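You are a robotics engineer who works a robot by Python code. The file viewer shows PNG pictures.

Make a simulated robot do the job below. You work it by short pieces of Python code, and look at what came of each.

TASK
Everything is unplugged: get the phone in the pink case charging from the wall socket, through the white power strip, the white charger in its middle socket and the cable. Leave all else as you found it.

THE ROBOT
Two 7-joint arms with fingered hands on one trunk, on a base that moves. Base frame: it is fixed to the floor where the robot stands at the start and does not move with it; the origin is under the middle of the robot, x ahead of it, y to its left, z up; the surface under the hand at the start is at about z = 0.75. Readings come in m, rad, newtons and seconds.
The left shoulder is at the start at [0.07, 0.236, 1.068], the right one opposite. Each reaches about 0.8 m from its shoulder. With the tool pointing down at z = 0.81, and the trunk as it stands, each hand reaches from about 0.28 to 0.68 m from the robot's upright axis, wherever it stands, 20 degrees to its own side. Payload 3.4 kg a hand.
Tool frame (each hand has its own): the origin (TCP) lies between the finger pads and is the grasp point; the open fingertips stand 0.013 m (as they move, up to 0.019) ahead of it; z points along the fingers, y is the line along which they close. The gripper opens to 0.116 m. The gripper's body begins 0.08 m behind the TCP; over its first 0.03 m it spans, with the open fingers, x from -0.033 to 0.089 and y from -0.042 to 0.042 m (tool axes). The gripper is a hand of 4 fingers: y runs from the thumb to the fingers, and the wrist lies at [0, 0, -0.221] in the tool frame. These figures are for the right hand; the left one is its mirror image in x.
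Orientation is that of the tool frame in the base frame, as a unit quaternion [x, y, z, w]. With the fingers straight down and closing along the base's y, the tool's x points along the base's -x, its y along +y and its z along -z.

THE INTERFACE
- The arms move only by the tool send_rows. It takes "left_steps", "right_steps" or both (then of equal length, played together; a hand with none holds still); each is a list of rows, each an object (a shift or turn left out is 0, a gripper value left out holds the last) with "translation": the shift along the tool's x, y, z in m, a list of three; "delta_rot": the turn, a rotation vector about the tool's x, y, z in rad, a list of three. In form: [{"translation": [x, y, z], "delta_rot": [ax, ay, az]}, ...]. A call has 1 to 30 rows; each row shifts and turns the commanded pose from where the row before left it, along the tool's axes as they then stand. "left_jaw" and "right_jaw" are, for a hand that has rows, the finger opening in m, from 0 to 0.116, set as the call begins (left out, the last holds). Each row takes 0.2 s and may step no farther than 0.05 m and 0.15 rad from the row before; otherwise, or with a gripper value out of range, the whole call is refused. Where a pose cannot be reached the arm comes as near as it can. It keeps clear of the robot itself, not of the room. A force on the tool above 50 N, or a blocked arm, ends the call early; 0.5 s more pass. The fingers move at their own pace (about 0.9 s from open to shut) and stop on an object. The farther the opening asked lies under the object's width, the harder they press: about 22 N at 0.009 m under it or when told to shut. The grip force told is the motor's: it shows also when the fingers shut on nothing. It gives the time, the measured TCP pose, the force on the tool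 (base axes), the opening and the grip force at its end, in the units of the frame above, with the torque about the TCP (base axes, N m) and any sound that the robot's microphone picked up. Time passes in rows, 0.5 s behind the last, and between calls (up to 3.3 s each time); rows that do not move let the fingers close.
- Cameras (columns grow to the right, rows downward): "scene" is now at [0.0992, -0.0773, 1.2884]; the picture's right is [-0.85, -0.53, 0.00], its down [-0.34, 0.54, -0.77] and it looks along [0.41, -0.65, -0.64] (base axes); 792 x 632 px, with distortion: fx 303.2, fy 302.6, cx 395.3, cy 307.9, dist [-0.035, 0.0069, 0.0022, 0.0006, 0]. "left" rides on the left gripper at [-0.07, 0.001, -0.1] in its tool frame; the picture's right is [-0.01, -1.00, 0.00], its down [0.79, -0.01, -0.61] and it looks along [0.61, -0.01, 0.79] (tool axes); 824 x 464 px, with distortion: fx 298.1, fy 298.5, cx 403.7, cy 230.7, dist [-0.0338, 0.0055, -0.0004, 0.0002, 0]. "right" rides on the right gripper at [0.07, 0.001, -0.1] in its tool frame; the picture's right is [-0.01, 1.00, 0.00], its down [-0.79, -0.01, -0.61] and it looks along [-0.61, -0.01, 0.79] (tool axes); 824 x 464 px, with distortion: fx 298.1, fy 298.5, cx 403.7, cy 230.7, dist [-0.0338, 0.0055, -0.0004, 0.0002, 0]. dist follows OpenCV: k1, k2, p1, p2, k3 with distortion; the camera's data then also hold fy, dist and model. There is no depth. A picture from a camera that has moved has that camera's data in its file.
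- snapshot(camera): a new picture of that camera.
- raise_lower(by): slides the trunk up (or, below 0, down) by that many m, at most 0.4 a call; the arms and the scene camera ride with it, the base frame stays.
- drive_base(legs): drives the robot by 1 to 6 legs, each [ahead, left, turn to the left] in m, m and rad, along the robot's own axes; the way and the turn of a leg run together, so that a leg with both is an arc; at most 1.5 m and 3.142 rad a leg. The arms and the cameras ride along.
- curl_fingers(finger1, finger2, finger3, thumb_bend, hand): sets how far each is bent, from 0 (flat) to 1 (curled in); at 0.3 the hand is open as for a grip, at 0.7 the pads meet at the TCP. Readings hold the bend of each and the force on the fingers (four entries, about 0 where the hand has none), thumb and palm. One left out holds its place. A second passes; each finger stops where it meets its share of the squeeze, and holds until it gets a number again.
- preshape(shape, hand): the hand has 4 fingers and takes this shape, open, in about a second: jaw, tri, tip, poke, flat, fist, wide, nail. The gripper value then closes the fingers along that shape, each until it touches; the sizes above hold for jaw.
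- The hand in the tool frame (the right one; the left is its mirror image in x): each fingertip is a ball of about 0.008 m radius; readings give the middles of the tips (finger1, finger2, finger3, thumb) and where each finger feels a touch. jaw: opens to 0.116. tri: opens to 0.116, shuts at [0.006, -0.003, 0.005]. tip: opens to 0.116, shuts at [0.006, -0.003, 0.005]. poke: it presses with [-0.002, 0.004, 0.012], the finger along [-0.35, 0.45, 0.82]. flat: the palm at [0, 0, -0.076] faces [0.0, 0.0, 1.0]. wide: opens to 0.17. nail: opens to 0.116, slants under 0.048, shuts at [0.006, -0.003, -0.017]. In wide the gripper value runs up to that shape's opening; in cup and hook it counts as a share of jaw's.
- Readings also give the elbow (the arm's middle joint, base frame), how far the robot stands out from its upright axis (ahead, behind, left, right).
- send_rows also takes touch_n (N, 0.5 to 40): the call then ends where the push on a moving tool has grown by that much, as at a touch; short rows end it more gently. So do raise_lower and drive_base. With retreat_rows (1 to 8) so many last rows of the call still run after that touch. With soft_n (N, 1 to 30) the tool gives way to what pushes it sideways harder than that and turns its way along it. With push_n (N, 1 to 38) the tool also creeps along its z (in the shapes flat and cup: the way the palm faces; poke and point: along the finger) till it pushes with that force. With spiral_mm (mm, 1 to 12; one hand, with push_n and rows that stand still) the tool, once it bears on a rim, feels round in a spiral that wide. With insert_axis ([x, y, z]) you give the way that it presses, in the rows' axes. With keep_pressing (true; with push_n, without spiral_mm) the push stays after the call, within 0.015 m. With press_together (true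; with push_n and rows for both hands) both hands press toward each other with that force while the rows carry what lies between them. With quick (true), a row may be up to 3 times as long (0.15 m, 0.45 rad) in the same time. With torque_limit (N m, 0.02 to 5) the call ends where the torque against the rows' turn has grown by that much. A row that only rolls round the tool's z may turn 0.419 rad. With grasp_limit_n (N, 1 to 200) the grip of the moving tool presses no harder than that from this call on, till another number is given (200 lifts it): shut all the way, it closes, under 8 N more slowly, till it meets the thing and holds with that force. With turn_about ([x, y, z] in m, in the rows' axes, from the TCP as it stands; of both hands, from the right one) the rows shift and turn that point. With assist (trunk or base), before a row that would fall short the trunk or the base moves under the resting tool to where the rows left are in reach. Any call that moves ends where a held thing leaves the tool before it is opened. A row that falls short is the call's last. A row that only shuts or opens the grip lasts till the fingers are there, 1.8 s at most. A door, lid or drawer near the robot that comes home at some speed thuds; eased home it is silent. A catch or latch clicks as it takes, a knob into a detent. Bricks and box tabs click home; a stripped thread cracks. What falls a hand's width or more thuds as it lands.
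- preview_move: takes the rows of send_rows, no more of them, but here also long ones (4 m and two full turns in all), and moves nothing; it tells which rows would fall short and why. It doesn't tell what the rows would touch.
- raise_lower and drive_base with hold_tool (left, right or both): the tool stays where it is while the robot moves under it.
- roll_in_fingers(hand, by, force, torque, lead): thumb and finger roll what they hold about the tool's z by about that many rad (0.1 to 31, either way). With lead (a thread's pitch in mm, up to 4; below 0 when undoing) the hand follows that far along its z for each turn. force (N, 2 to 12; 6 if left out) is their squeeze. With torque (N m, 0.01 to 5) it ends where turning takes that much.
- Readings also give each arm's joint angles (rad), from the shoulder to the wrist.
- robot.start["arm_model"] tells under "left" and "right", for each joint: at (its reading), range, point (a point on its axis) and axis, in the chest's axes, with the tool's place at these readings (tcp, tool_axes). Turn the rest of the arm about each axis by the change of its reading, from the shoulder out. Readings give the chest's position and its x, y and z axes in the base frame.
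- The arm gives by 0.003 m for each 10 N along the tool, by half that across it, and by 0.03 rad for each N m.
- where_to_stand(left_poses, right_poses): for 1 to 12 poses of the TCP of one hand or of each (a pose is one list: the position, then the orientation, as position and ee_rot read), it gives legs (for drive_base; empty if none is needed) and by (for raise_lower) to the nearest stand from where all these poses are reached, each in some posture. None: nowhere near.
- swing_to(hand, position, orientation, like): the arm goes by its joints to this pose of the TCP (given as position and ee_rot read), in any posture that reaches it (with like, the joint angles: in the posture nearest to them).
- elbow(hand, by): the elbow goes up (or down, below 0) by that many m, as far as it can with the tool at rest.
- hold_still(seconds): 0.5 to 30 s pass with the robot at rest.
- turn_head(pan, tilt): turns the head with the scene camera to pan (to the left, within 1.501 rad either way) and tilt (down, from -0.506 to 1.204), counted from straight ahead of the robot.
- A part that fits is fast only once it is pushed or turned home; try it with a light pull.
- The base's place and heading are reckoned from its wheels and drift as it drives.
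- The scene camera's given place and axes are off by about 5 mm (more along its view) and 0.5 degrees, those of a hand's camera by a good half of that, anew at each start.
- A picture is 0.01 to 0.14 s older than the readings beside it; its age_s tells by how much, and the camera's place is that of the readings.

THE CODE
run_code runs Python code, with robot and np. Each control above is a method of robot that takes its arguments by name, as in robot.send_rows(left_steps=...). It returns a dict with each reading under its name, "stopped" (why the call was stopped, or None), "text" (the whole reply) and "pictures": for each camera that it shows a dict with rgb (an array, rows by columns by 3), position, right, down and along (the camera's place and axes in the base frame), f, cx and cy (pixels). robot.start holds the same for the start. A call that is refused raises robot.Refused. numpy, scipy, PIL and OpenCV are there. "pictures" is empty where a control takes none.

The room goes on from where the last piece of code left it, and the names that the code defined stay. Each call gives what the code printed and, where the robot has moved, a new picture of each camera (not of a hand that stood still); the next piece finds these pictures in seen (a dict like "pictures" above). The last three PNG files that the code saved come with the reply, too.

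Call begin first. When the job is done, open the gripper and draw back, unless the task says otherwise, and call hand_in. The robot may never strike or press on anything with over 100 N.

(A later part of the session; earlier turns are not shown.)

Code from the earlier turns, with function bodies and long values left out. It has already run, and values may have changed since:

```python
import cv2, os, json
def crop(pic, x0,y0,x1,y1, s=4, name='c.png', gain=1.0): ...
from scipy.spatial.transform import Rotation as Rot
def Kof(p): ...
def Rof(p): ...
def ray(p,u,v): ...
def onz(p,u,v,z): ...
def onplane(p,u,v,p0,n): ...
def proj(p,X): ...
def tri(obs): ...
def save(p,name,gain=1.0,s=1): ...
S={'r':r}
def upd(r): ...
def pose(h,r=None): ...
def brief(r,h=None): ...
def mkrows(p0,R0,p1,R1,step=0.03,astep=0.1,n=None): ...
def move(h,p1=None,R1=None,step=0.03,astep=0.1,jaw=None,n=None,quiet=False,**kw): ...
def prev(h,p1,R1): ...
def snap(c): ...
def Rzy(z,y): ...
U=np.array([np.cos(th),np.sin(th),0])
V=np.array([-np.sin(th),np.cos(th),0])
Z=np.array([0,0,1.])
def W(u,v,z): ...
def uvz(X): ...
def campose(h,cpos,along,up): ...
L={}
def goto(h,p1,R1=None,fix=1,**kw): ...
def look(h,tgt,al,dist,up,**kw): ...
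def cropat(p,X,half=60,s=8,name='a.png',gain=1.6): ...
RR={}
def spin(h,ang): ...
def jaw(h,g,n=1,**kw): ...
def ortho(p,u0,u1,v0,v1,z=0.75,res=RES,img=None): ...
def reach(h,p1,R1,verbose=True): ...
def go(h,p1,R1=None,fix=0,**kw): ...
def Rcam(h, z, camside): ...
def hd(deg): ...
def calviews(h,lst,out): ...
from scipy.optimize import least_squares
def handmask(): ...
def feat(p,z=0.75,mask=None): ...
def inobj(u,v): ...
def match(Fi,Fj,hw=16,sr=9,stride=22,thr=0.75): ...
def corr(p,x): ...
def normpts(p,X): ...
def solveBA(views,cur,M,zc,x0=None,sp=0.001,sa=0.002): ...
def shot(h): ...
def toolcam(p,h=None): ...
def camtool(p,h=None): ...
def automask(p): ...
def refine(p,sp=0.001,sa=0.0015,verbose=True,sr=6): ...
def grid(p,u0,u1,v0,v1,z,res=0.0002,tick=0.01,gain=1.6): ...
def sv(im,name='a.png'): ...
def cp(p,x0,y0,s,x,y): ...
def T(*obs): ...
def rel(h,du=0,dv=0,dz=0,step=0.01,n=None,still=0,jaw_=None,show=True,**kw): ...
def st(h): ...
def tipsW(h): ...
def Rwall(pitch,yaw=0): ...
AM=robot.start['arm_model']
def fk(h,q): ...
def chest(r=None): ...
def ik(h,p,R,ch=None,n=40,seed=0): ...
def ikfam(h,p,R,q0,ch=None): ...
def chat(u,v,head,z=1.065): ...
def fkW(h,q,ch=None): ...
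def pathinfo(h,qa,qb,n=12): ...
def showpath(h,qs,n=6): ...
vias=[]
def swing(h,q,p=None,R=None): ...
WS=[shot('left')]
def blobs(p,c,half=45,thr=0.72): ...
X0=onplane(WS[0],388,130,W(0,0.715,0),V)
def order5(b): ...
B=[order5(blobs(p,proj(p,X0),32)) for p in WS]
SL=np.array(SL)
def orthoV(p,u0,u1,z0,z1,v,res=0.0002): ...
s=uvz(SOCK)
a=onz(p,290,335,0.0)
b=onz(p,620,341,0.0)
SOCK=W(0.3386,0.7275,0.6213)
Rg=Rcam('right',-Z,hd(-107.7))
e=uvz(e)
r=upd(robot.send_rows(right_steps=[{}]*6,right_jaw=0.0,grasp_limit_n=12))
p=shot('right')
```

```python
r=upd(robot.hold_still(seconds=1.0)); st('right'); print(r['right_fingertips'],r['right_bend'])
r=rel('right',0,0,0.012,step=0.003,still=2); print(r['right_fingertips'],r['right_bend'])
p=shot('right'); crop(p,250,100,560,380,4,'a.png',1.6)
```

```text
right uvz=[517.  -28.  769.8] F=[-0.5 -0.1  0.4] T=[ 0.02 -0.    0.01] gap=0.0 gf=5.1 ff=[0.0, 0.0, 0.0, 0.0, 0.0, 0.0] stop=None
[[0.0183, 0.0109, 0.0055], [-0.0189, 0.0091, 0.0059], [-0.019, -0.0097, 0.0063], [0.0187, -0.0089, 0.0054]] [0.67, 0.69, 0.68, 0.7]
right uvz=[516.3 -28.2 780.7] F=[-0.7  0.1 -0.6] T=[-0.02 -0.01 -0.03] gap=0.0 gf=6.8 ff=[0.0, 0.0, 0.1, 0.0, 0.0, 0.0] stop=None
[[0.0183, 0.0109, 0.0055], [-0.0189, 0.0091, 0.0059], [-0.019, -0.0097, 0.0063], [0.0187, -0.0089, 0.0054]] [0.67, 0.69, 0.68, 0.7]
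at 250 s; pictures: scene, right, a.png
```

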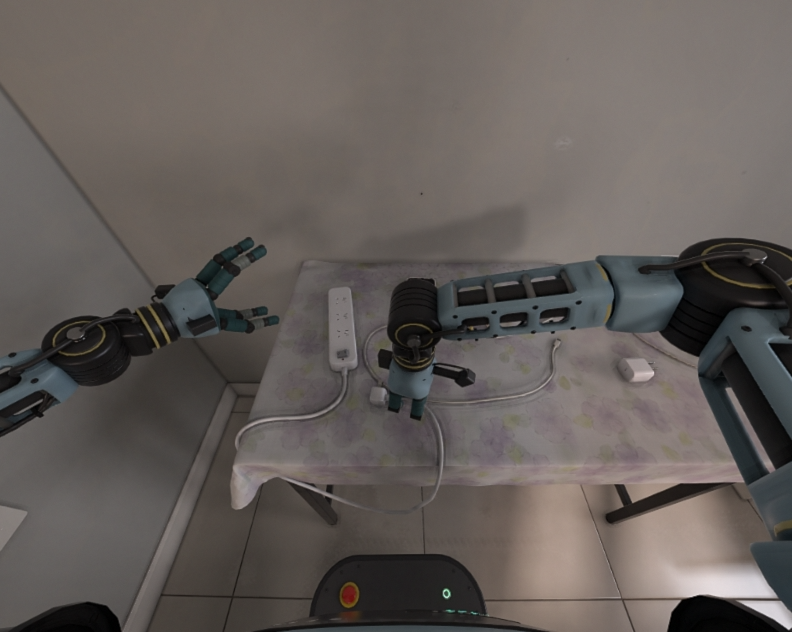

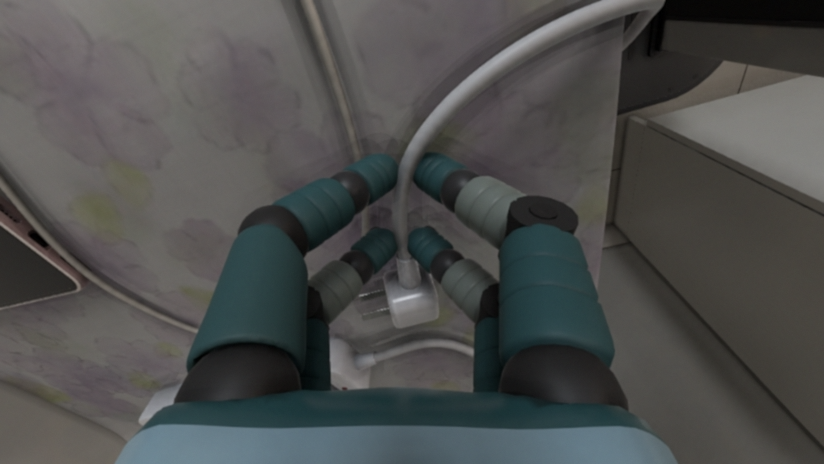

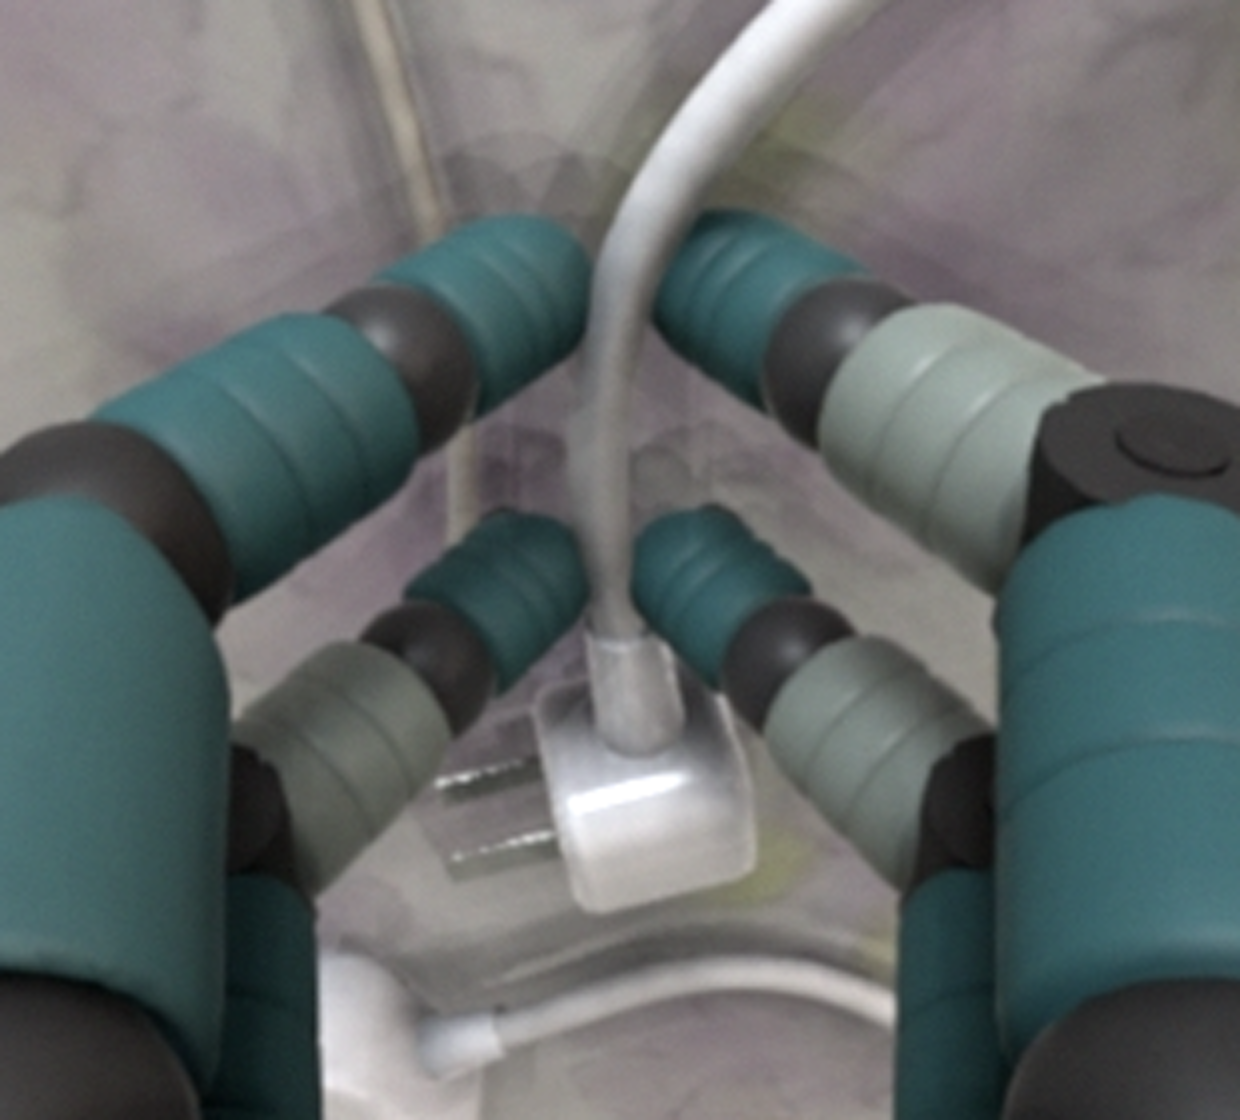

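```python
r=upd(robot.send_rows(right_steps=[{}]*3,right_jaw=0.0,grasp_limit_n=200)); st('right')
a=shot('right')
r=rel('right',0,0,0.04,step=0.006,still=3); print(r['right_fingertips'],r['right_bend'])
p=shot('right')
sv(np.clip(cv2.resize(np.hstack([a['rgb'][130:360,320:500],p['rgb'][130:360,320:500]]),None,fx=4,fy=4,interpolation=cv2.INTER_CUBIC)*1.7,0,255).astype(np.uint8))
```

```text
right uvz=[516.2 -28.1 780.6] F=[-0.4 -0.  -0.5] T=[ 0.   -0.01 -0.01] gap=0.0 gf=22.1 ff=[0.0, 0.1, 0.0, 0.0, 0.0, 0.0] stop=None
right uvz=[516.9 -28.5 822.2] F=[-0.3  0.3 -0.7] T=[ 0.01 -0.02  0.  ] gap=0.0 gf=21.5 ff=[0.1, 0.0, 0.0, 0.0, 0.0, 0.0] stop=None
[[0.0193, 0.0096, 0.006], [-0.0189, 0.0091, 0.0059], [-0.019, -0.0097, 0.0063], [0.0185, -0.0087, 0.0045]] [0.68, 0.69, 0.68, 0.7]
at 257 s; pictures: scene, right, a.png
```

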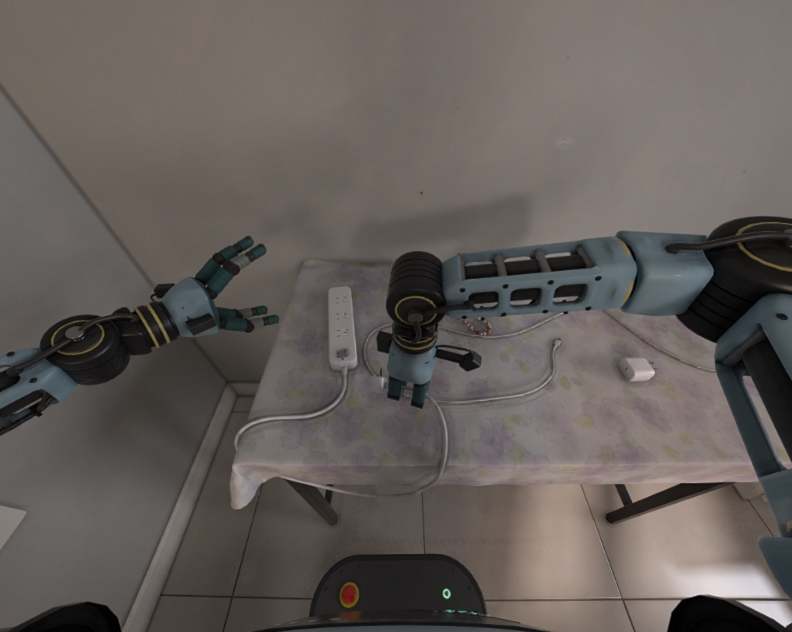

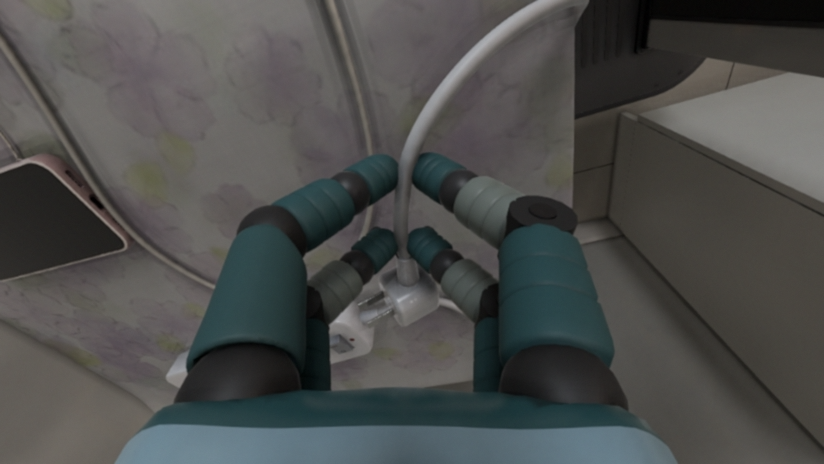

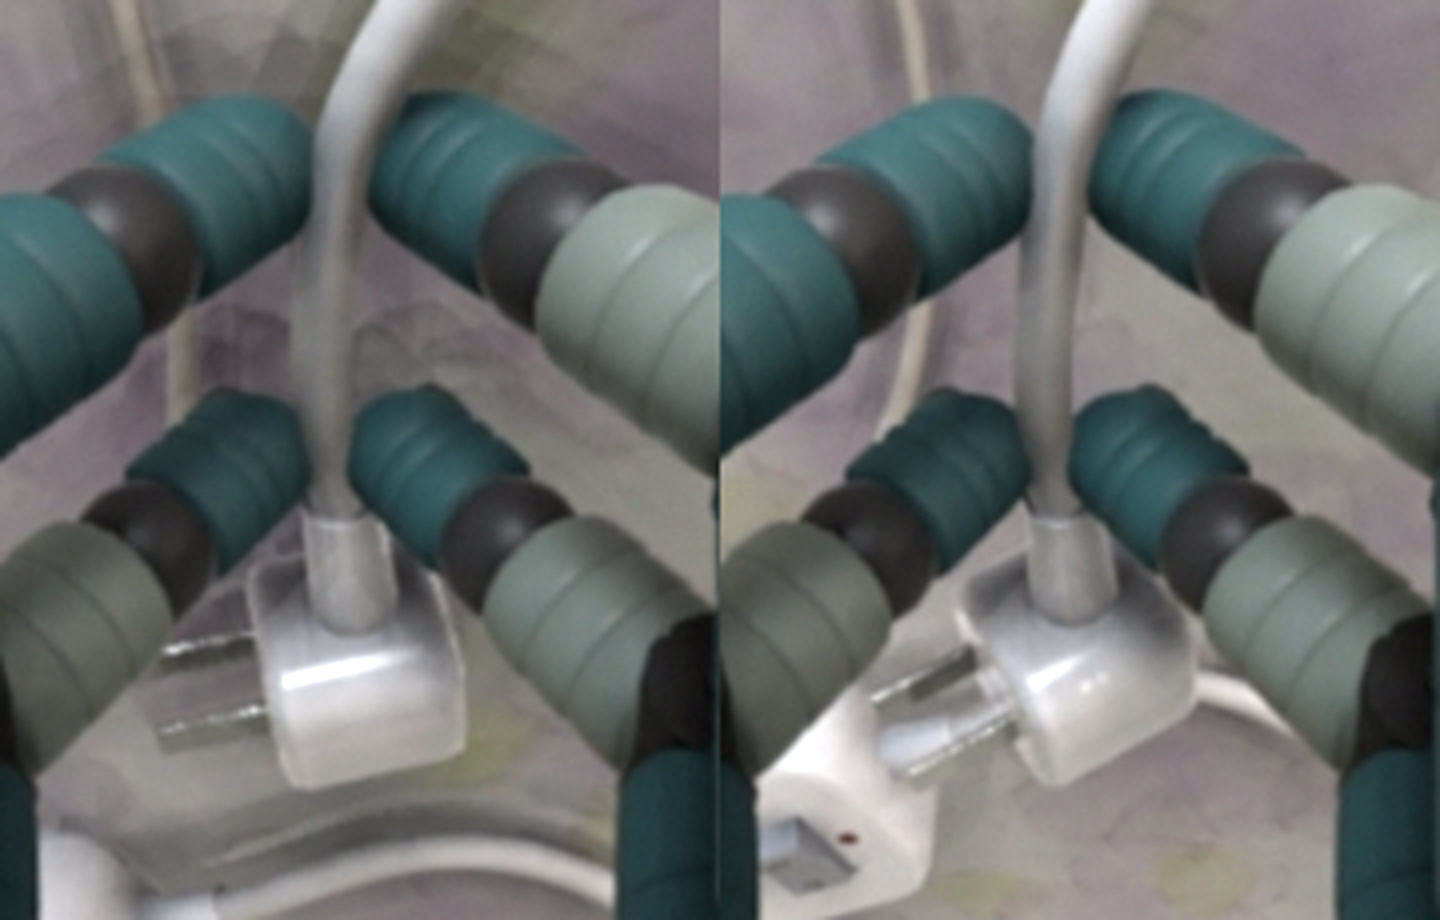

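```python
go('right',W(0.56,-0.02,0.87),Rcam('right',-Z+V*0.8,-V),step=0.008,astep=0.05)
a=shot('right')
go('right',W(0.60,0.0,0.90),Rcam('right',V-0.15*Z,-Z),step=0.008,astep=0.05)
upd(robot.hold_still(seconds=1.5)); print(S['r']['right_joint angles'])
p=shot('right')
sv(np.clip(cv2.resize(np.hstack([a['rgb'][130:360,320:500],p['rgb'][130:360,320:500]]),None,fx=4,fy=4,interpolation=cv2.INTER_CUBIC)*1.7,0,255).astype(np.uint8))
```

```text
right at [ 0.5598 -0.0209  0.8693] err mm [-0.2 -0.9 -0.7] ang [ 0.002 -0.007  0.01 ] F [-1.0, 0.2, -0.5] stop None
right at [0.601  0.0031 0.9008] err mm [1.  3.1 0.8] ang [-0.001  0.003 -0.005] F [-0.3, 0.3, -0.6] stop None
[0.918, 0.812, -1.141, 1.707, -0.639, 0.778, 0.127]
at 272 s; pictures: scene, right, a.png
```

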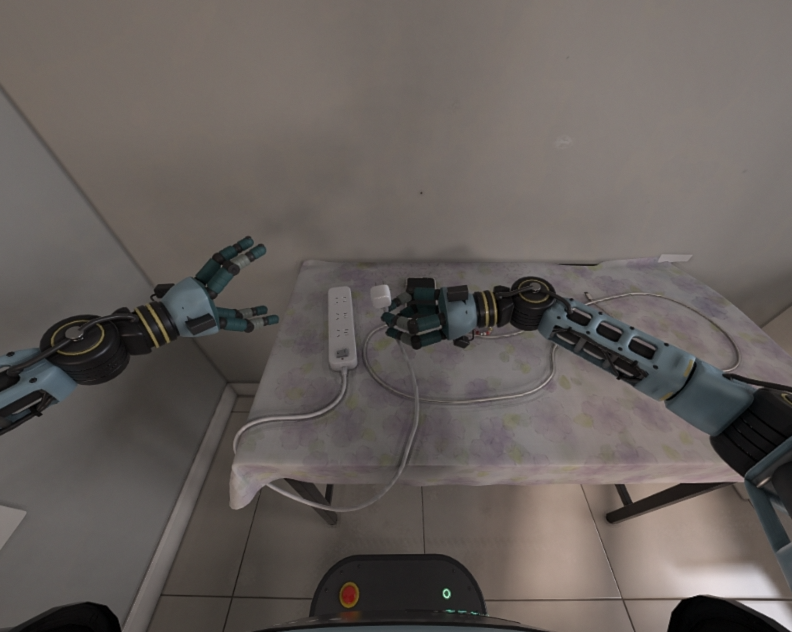

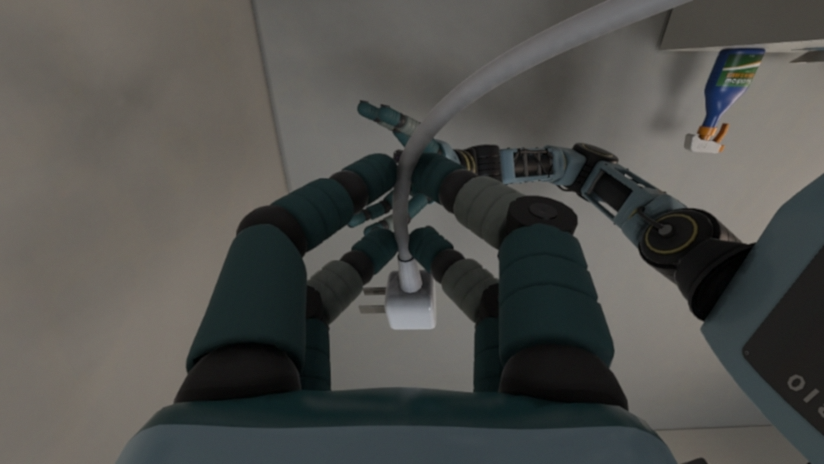

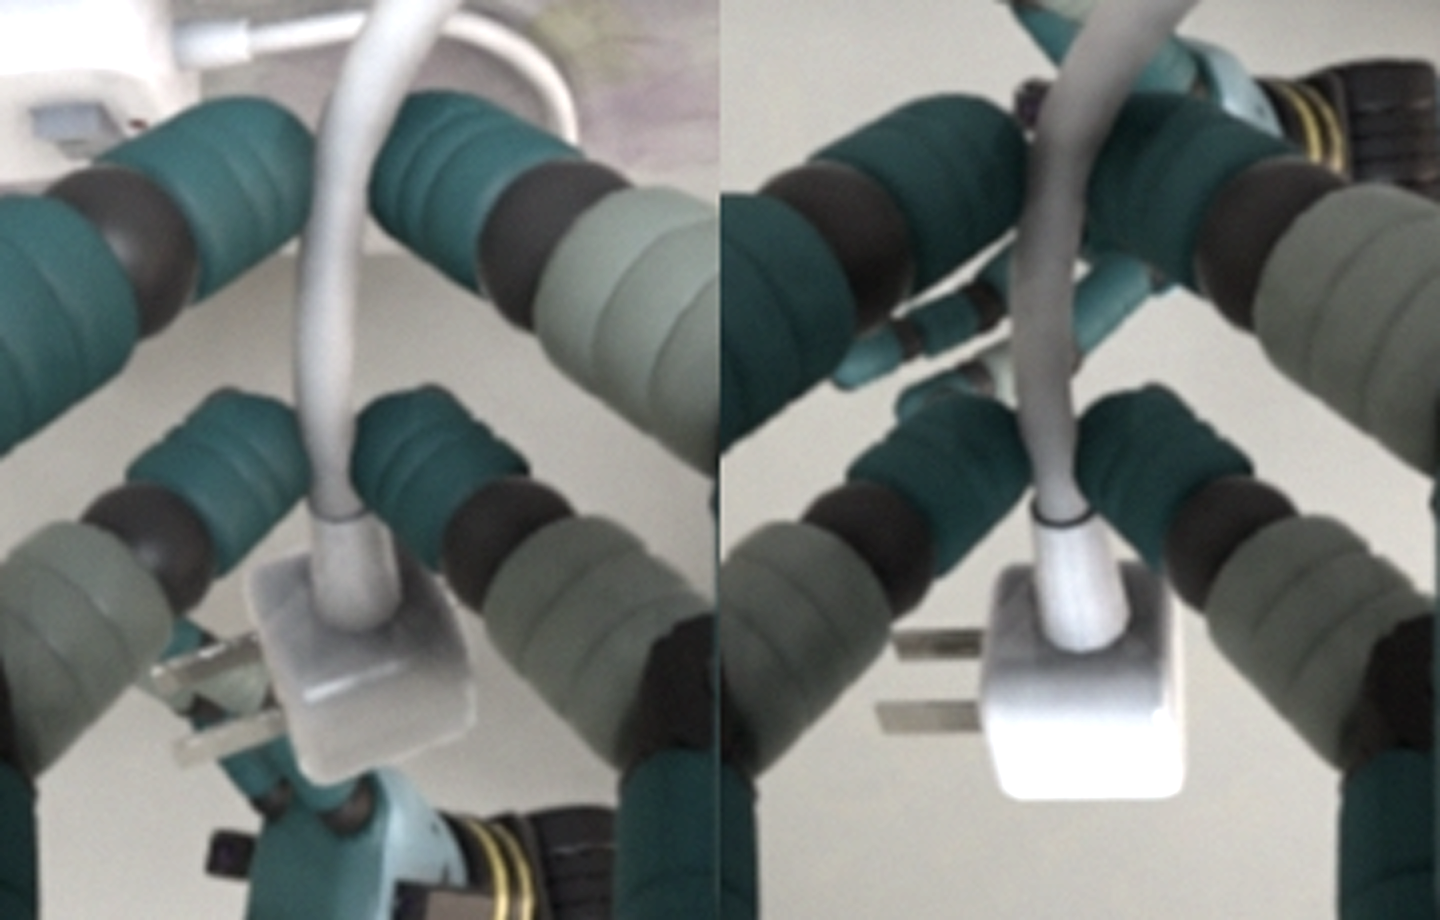

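```python
go('right',W(0.645,0.02,0.885),Rcam('right',V-0.1*Z,-Z),step=0.008)
def Rfwd(head,pitch):
    a=np.radians(pitch); d=hd(head); return Rcam('left',d*np.cos(a)-Z*np.sin(a),Z*np.cos(a)+d*np.sin(a))
print(S['r']['left_joint angles'])
for hh in [0,-15]:
    print(hh)
    for m,q,e in ik('left',W(0.645,0.03,0.96),Rfwd(hh,15),n=40)[:10]: print(round(m,2),np.round(q,2),np.round(e,2))
```

```text
right at [0.6442 0.0186 0.8857] err mm [-0.8 -1.4  0.7] ang [0.004 0.003 0.008] F [-0.2, -0.1, -1.2] stop None
[-0.579, 1.459, 0.356, 2.197, -0.609, 0.147, -1.148]
0
0.32 [ 0.29 -0.04 -0.77  2.19  2.47  1.39 -0.99] [0.3  0.21 0.81]
0.32 [ 0.7   0.28 -1.04  2.19 -0.39 -1.63  2.56] [0.38 0.29 0.87]
0.32 [ 0.81  0.34 -1.12  2.19 -0.31 -1.67  2.66] [0.4  0.3  0.89]
0.32 [ 0.81  0.34 -1.12  2.19 -0.31 -1.67  2.67] [0.4  0.3  0.89]
0.32 [ 0.36  0.03 -0.81  2.19 -0.63 -1.44  2.22] [0.31 0.22 0.82]
0.32 [ 0.32 -0.01 -0.79  2.19 -0.65 -1.41  2.19] [0.3  0.21 0.81]
0.25 [ 0.9   0.38 -1.2   2.19 -0.25 -1.69  2.75] [0.41 0.31 0.91]
0.25 [ 0.18 -0.15 -0.72  2.19 -0.73 -1.3   2.04] [0.27 0.18 0.81]
0.2 [ 0.15 -0.2  -0.7   2.19 -0.75 -1.26  2.  ] [0.26 0.17 0.81]
0.15 [ 0.1  -0.25 -0.68  2.19  2.36  1.22 -1.18] [0.25 0.15 0.81]
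-15
0.21 [ 0.82  0.57 -1.08  2.3  -0.08 -1.36  2.64] [0.39 0.37 0.91]
0.21 [ 0.66  0.48 -0.94  2.3  -0.13 -1.34  2.48] [0.37 0.34 0.87]
0.21 [ 0.97  0.63 -1.21  2.3  -0.04 -1.37  2.77] [0.4  0.38 0.94]
0.21 [ 0.9   0.61 -1.15  2.3  -0.05 -1.37  2.71] [0.39 0.37 0.93]
0.21 [ 0.43  0.3  -0.76  2.3  -0.21 -1.3   2.23] [0.33 0.3  0.83]
0.21 [ 0.63  0.47 -0.92  2.3  -0.14 -1.34  2.46] [0.36 0.34 0.87]
0.21 [ 0.27  0.11 -0.64  2.3  -0.27 -1.25  2.  ] [0.29 0.25 0.81]
0.21 [ 0.26  0.1  -0.64  2.3  -0.28 -1.24  1.98] [0.29 0.25 0.81]
0.21 [ 0.23  0.06 -0.62  2.3  -0.29 -1.23  1.93] [0.28 0.24 0.8 ]
0.21 [ 0.18 -0.02 -0.59  2.3  -0.31 -1.2   1.85] [0.27 0.22 0.8 ]
at 279 s; pictures: scene, right
```

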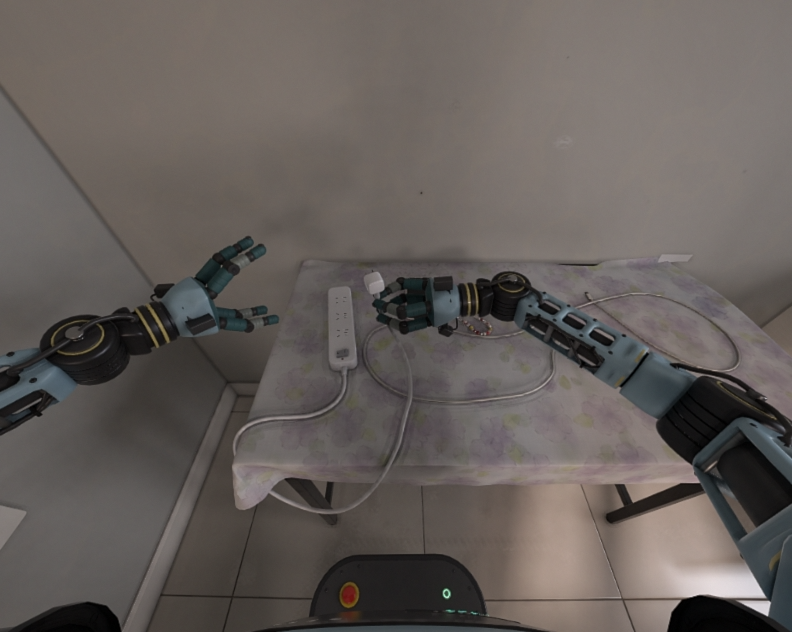

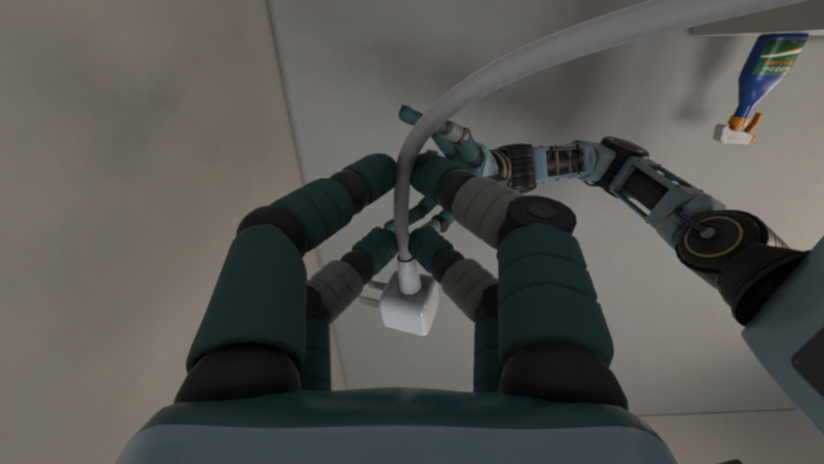

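```python
for hh,pp in [(0,W(0.64,0.0,0.96)),(-20,W(0.64,-0.03,0.96))]:
    print(hh)
    sol=ik('left',pp,Rfwd(hh,18),n=90)
    last=None
    for m,q,e in sorted(sol,key=lambda s:(s[1][5]>0,s[2][2])):
        if last is None or np.linalg.norm(q-last)>0.35: print(round(m,2),np.round(q,2),np.round(e,2)); last=q
```

```text
0
0.17 [ 0.23 -0.23 -0.77  2.11 -0.77 -1.38  2.06] [0.28 0.16 0.82]
0.39 [ 0.47 -0.01 -0.9   2.11 -0.59 -1.57  2.29] [0.34 0.21 0.83]
0.28 [ 0.82  0.21 -1.12  2.11 -0.31 -1.73  2.63] [0.41 0.27 0.89]
0.03 [ 1.18  0.32 -1.39  2.11 -0.02 -1.79  2.97] [0.45 0.3  0.97]
0.0 [ 1.54  0.34 -1.67  2.11  0.25 -1.75 -3.  ] [0.47 0.3  1.05]
0.4 [ 2.12  0.15 -2.1   2.11  0.66 -1.51 -2.51] [0.44 0.25 1.2 ]
0.13 [ 0.19 -0.27 -0.76  2.11  2.35  1.34 -1.12] [0.27 0.15 0.82]
0.31 [ 0.37 -0.09 -0.84  2.11  2.47  1.5  -0.94] [0.31 0.19 0.82]
0.0 [ 0.07 -0.4  -0.72  2.11  2.27  1.22 -1.23] [0.24 0.11 0.82]
0.26 [ 0.54  0.04 -0.94  2.11  2.61  1.61 -0.78] [0.35 0.23 0.84]
0.0 [ 0.86  0.23 -1.15  2.11  2.86  1.74 -0.48] [0.41 0.27 0.9 ]
0.0 [ 1.58  0.33 -1.7   2.11 -2.86  1.74  0.17] [0.47 0.3  1.06]
0.17 [ 1.81  0.28 -1.87  2.11 -2.7   1.67  0.36] [0.46 0.29 1.12]
0.33 [ 2.05  0.19 -2.05  2.11 -2.53  1.55  0.57] [0.45 0.26 1.18]
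-20
0.23 [ 0.21 -0.18 -0.66  2.19 -0.33 -1.24  1.78] [0.28 0.17 0.81]
0.03 [ 0.06 -0.38 -0.59  2.19 -0.39 -1.16  1.55] [0.24 0.12 0.82]
0.32 [ 0.47  0.12 -0.81  2.19 -0.21 -1.34  2.14] [0.34 0.25 0.83]
0.32 [ 0.7   0.3  -0.98  2.19 -0.1  -1.38  2.4 ] [0.38 0.3  0.87]
0.32 [ 0.93  0.42 -1.16  2.19  0.   -1.39  2.63] [0.41 0.32 0.92]
0.14 [ 1.2   0.49 -1.38  2.19  0.1  -1.38  2.87] [0.44 0.34 0.98]
0.0 [ 1.71  0.48 -1.81  2.19  0.27 -1.3  -3.  ] [0.45 0.34 1.09]
0.32 [ 2.19  0.26 -2.2   2.19  0.4  -1.15 -2.54] [0.43 0.29 1.21]
0.03 [ 0.25 -0.12 -0.68  2.19  2.83  1.26 -1.3 ] [0.29 0.19 0.81]
0.06 [ 0.08 -0.34 -0.6   2.19  2.76  1.17 -1.56] [0.24 0.13 0.82]
0.0 [ 1.75  0.47 -1.85  2.19 -2.86  1.29  0.17] [0.45 0.34 1.1 ]
0.07 [ 1.99  0.38 -2.04  2.19 -2.79  1.22  0.39] [0.44 0.32 1.16]
at 279 s; pictures: none, as the robot has not moved
```

```python
def iknear(h,p,R,q0,w=0.02):
    c,Rc=chest(); pl=Rc.T@(p-c); Rl=Rc.T@R.as_matrix(); lo,hi=np.array(AM[h]['range']).T; q0=np.array(q0,float)
    def res(q):
        a,b,_=fk(h,q); return np.r_[(a-pl)*50,10*Rot.from_matrix(b@Rl.T).as_rotvec(),(q-q0)*w]
    s=least_squares(res,np.clip(q0,lo+1e-3,hi-1e-3),bounds=(lo,hi))
    print('ik',np.round(s.x,2),'err',round(np.linalg.norm(s.fun[:6]),3),'margin',round(np.minimum(s.x-lo,hi-s.x).min(),2)); return s.x
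go('right',W(0.635,-0.025,0.885),step=0.006)
qS=iknear('left',W(0.67,0.12,1.01),Rfwd(-15,18),[2.0,0.7,-2.1,2.2,0.4,-1.1,-2.5])
qn=np.array(S['r']['left_joint angles'])
showpath('left',[qn,qS],8)
```

```text
right at [ 0.638  -0.0249  0.8852] err mm [3.  0.1 0.2] ang [-0.005 -0.002 -0.007] F [-0.2, 0.2, 0.0] stop None
ik [ 2.28  0.91 -2.24  2.35  0.4  -0.94 -2.95] err 0.0 margin 0.06
[0.64 0.22 0.95] z [ 0.73 -0.66 -0.18] cam [ 0.66  0.75 -0.04] elb [0.21 0.51 1.03] wr [0.47 0.37 0.99]
[0.66 0.22 0.98] z [ 0.81 -0.59 -0.03] cam [0.59 0.81 0.04] elb [0.22 0.51 1.01] wr [0.48 0.35 0.99]
[0.67 0.19 1.01] z [ 0.83 -0.55  0.06] cam [0.54 0.83 0.11] elb [0.24 0.5  0.99] wr [0.49 0.31 1.  ]
[0.67 0.15 1.03] z [ 0.83 -0.55  0.08] cam [0.52 0.82 0.23] elb [0.28 0.49 0.99] wr [0.49 0.27 1.02]
[0.67 0.09 1.04] z [ 0.81 -0.58  0.03] cam [0.52 0.75 0.41] elb [0.32 0.48 1.01] wr [0.49 0.22 1.04]
[0.66 0.06 1.04] z [ 0.81 -0.58 -0.08] cam [0.48 0.58 0.65] elb [0.35 0.46 1.05] wr [0.48 0.19 1.05]
[0.66 0.06 1.02] z [ 0.85 -0.48 -0.22] cam [0.39 0.29 0.87] elb [0.37 0.45 1.11] wr [0.47 0.17 1.07]
[0.67 0.12 1.01] z [ 0.92 -0.25 -0.31] cam [ 0.3  -0.08  0.95] elb [0.35 0.44 1.17] wr [0.47 0.17 1.08]
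rot 1.8379792336032732
at 285 s; pictures: scene, right
```

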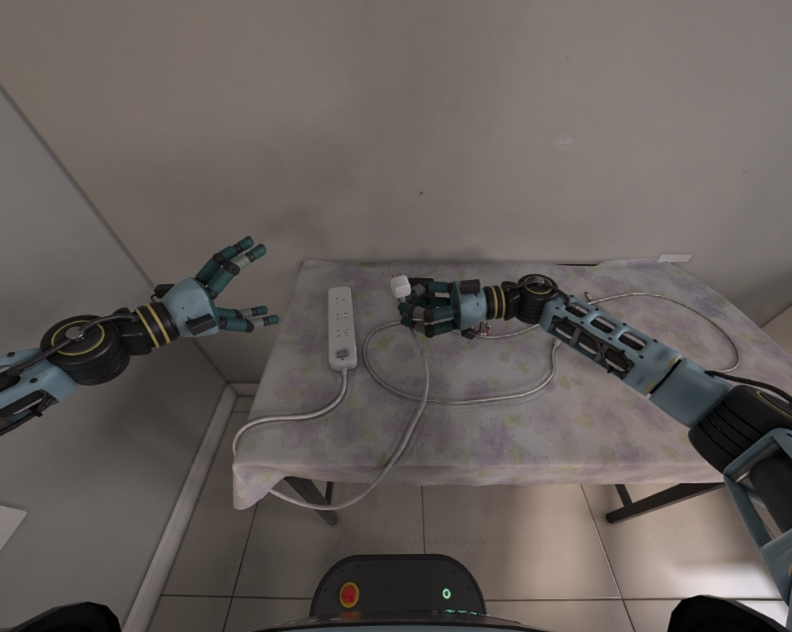

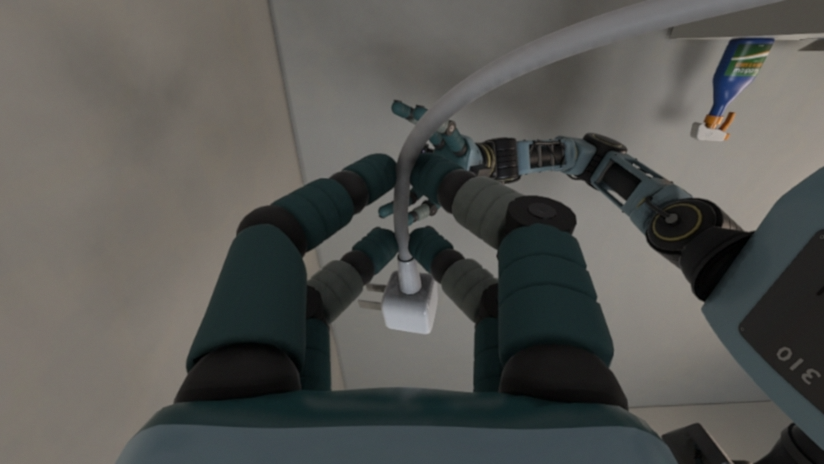

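```python
qS=iknear('left',W(0.655,0.05,1.03),Rfwd(-3,20),[2.3,0.3,-2.3,2.3,0.7,-1.3,-2.4])
showpath('left',[qn,qS],8)
```

```text
ik [ 2.47  0.36 -2.2   2.22  0.81 -1.19 -2.62] err 0.0 margin 0.29
[0.64 0.22 0.95] z [ 0.73 -0.66 -0.18] cam [ 0.66  0.75 -0.04] elb [0.21 0.51 1.03] wr [0.47 0.37 0.99]
[0.67 0.23 1.  ] z [ 0.84 -0.54  0.04] cam [ 0.54  0.84 -0.11] elb [0.22 0.5  0.99] wr [0.48 0.35 0.99]
[0.69 0.19 1.04] z [ 0.86 -0.48  0.15] cam [ 0.5   0.84 -0.2 ] elb [0.26 0.48 0.96] wr [0.5 0.3 1. ]
[0.69 0.11 1.07] z [ 0.83 -0.54  0.16] cam [ 0.56  0.8  -0.19] elb [0.33 0.46 0.95] wr [0.51 0.23 1.04]
[0.66 0.   1.09] z [ 0.75 -0.66  0.05] cam [ 0.66  0.75 -0.01] elb [0.39 0.42 1.  ] wr [0.5  0.15 1.08]
[ 0.62 -0.07  1.06] z [ 0.7  -0.69 -0.17] cam [0.7  0.63 0.34] elb [0.43 0.39 1.07] wr [0.47 0.08 1.1 ]
[ 0.62 -0.06  1.02] z [ 0.78 -0.49 -0.38] cam [0.58 0.37 0.73] elb [0.43 0.35 1.17] wr [0.44 0.05 1.1 ]
[0.65 0.05 1.03] z [ 0.94 -0.05 -0.34] cam [ 0.34 -0.02  0.94] elb [0.38 0.31 1.26] wr [0.45 0.06 1.11]
rot 2.4269271340884826
at 285 s; pictures: none, as the robot has not moved
```

```python
qS=iknear('left',W(0.67,0.09,1.10),Rfwd(-3,20),[2.4,0.3,-2.2,2.3,0.7,-1.3,-2.5])
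rot,Pp,P=pathinfo('left',qn,qS,10); print(np.round(Pp,2).tolist())
r=swing('left',qS)
go('left',W(0.63,0.0,1.03),Rfwd(0,18)); print(S['r']['left_joint angles'])
pl=shot('left'); pr=shot('right')
```

```text
ik [ 2.59  0.57 -2.18  2.18  0.95 -1.08 -2.91] err 0.0 margin 0.09
[[0.64, 0.22, 0.95], [0.66, 0.23, 0.99], [0.68, 0.22, 1.03], [0.7, 0.18, 1.07], [0.7, 0.12, 1.1], [0.68, 0.06, 1.11], [0.66, 0.0, 1.11], [0.65, -0.02, 1.09], [0.66, 0.01, 1.08], [0.67, 0.09, 1.1]]
swing [0.669 0.091 1.1  ] [2.573, 0.6, -2.159, 2.203, 0.939, -1.094, -2.929] elb [0.34 0.37 1.26] None [ 0.4 -0.5 -0.2]
left at [0.6298 0.0004 1.0301] err mm [-0.2  0.4  0.1] ang [-0.004  0.005  0.001] F [-0.3, 0.9, -0.2] stop None
[2.4, 0.173, -2.059, 2.157, 0.904, -1.389, -2.557]
at 293 s; pictures: scene, left
```

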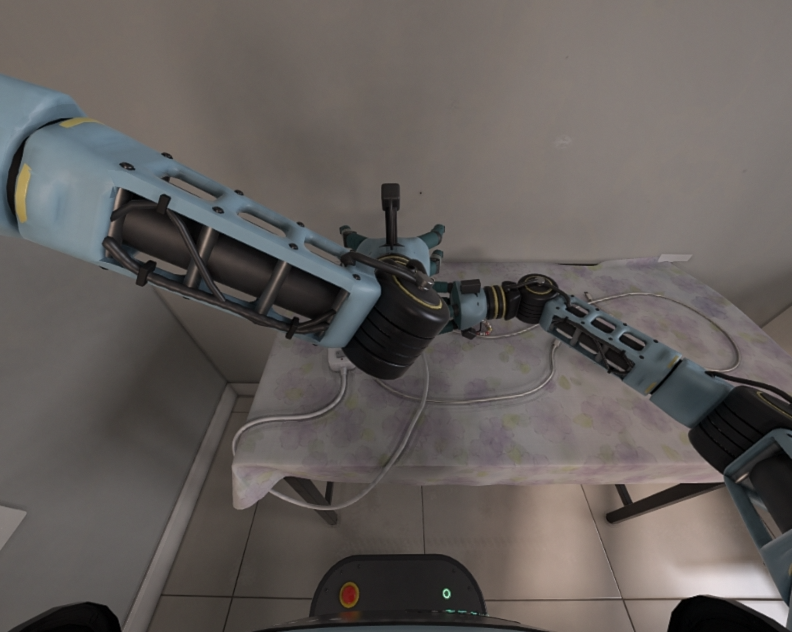

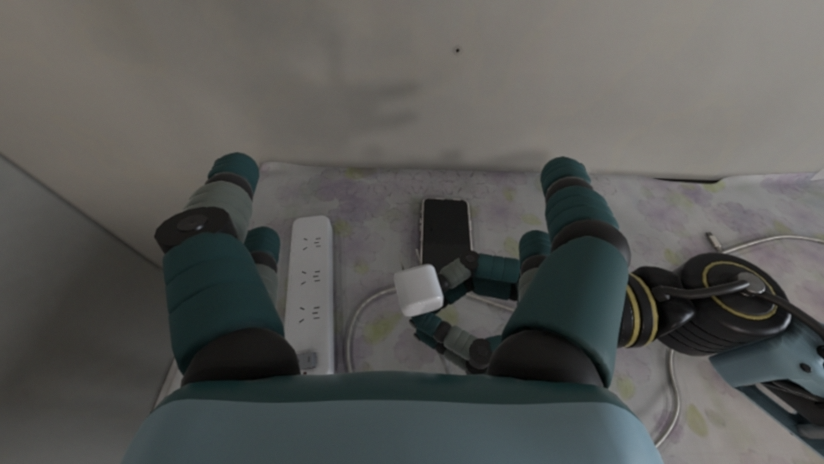

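```python
def box(x0,x1,y0,y1,z0,z1):
    c=np.array([[x,y,z] for x in (x0,x1) for y in (y0,y1) for z in (z0,z1)])
    return [(c[i],c[j]) for i in range(8) for j in range(i+1,8) if np.sum(np.abs(c[i]-c[j])>1e-9)==1]
# plug frame: x = along pins, y = toward cord, z = x cross y
PLUG=box(-0.027,0,-0.012,0.012,-0.014,0.014)+box(0,0.016,-0.00315,0.00315,0.0056,0.0071)+box(0,0.016,-0.00315,0.00315,-0.0071,-0.0056)+[(np.array([-0.0145,0.012,0]),np.array([-0.0145,0.0315,0]))]
def overlay(p,model,X,R,half=50,s=7,gain=1.7,center=None):
    c=proj(p,X if center is None else center); x0,y0=int(c[0]-half),int(c[1]-half)
    M=np.float32([[s,0,-(x0-0.5)*s-0.5],[0,s,-(y0-0.5)*s-0.5]])
    im=cv2.warpAffine(p['rgb'],M,(2*half*s,2*half*s),flags=cv2.INTER_CUBIC); im=np.clip(im*gain,0,255).astype(np.uint8)
    for a,b in model:
        uv=(proj(p,X+R.apply([a,b]))-[x0,y0]+0.5)*s-0.5
        cv2.line(im,tuple(np.round(uv[0]*16).astype(int)),tuple(np.round(uv[1]*16).astype(int)),(255,40,40),1,cv2.LINE_AA,4)
    cv2.putText(im,f'{x0},{y0} x{s}',(4,14),0,0.5,(255,255,0),1)
    return im
def Rxy(x,y):
    x=np.array(x,float);x/=np.linalg.norm(x);y=np.array(y,float);y-=x*y.dot(x);y/=np.linalg.norm(y); return Rot.from_matrix(np.array([x,y,np.cross(x,y)]).T)
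R0p=Rxy(hd(-4.8),hd(-94.8)); X0p=W(0.5553,0.0255,0.7653)-0.016*hd(-4.8)
sv(np.vstack([np.hstack([overlay(L[1],PLUG,X0p,R0p),overlay(L[2],PLUG,X0p,R0p)]),np.hstack([overlay(RR[6],PLUG,X0p,R0p),overlay(RR[7],PLUG,X0p,R0p)])]))
Xg=W(0.645,-0.015,0.94)
sv(np.hstack([overlay(pl,[],Xg,R0p),overlay(pr,[],Xg,R0p)]),'b.png')
```

```text
at 293 s; pictures: a.png, b.png
```

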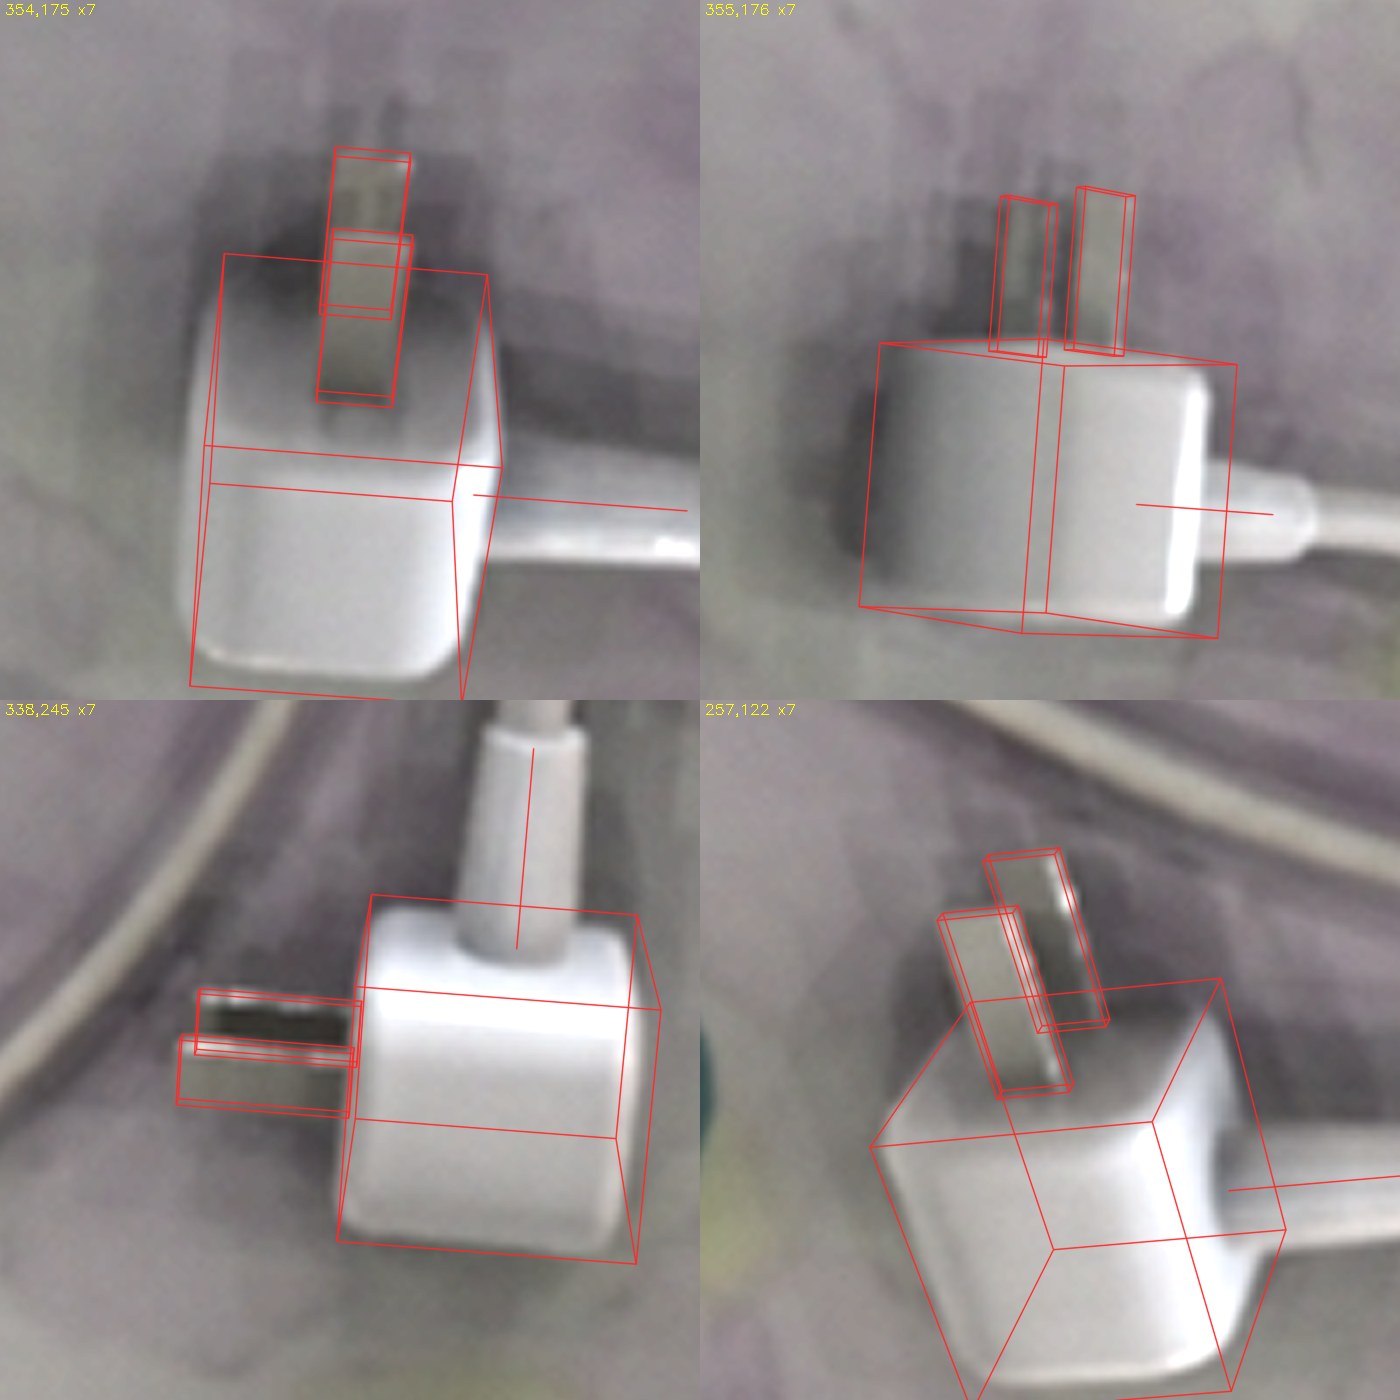

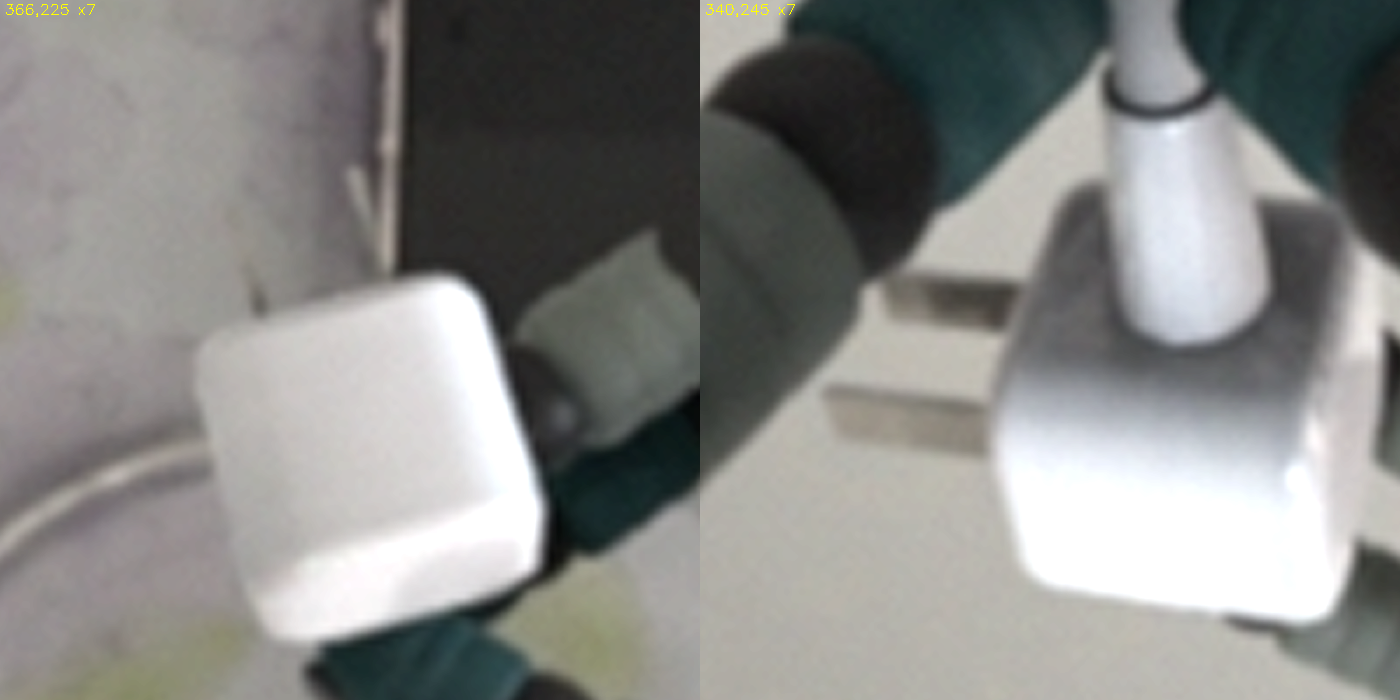

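```python
PLUG=box(-0.026,0,-0.0125,0.0115,-0.014,0.014)+PLUG[12:]
def fitpose(obs,X0,R0,sr=0.5):
    def res(x):
        R=Rot.from_rotvec(x[3:])*R0
        return np.r_[np.concatenate([proj(p,X0+x[:3]+R.apply(np.array(m)/1000))-[u,v] for m,(p,u,v) in obs]),x[3:]/sr]
    s=least_squares(res,np.zeros(6),x_scale=[0.001]*3+[0.01]*3); print('res px',np.round(s.fun[:-3],1))
    return X0+s.x[:3],Rot.from_rotvec(s.x[3:])*R0
def axes(R): return np.round(uvz(R.as_matrix().T),3).tolist()
obs=[((16,3.15,-6.35),cp(pr,340,245,7,125,390)),((16,-3.15,-6.35),cp(pr,340,245,7,133,437)),((16,3.15,6.35),cp(pr,340,245,7,183,279)),((16,-3.15,6.35),cp(pr,340,245,7,188,316)),
     ((-14.5,31.5,0),cp(pr,340,245,7,460,80)),((-14.5,11.5,0),cp(pr,340,245,7,490,300)),((16,-3.15,-6.35),cp(pl,366,225,7,355,167)),((16,-3.15,6.35),cp(pl,366,225,7,230,208))]
Xp,Rp=fitpose(obs,W(0.65,-0.015,0.94),Rxy(hd(15),-Z)); print(uvz(Xp),axes(Rp))
sv(np.hstack([overlay(pl,PLUG,Xp,Rp),overlay(pr,PLUG,Xp,Rp)]))
```

```text
res px [-0.9 -0.9  0.7  0.  -0.1 -1.6  1.6  0.7 -0.4  0.8  1.1 -0.9  0.5 -1.1  1.4 -1.8]
[ 0.6463 -0.0139  0.9434] [[0.944, 0.307, 0.119], [0.142, -0.055, -0.988], [-0.296, 0.95, -0.096]]
at 293 s; pictures: a.png
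```

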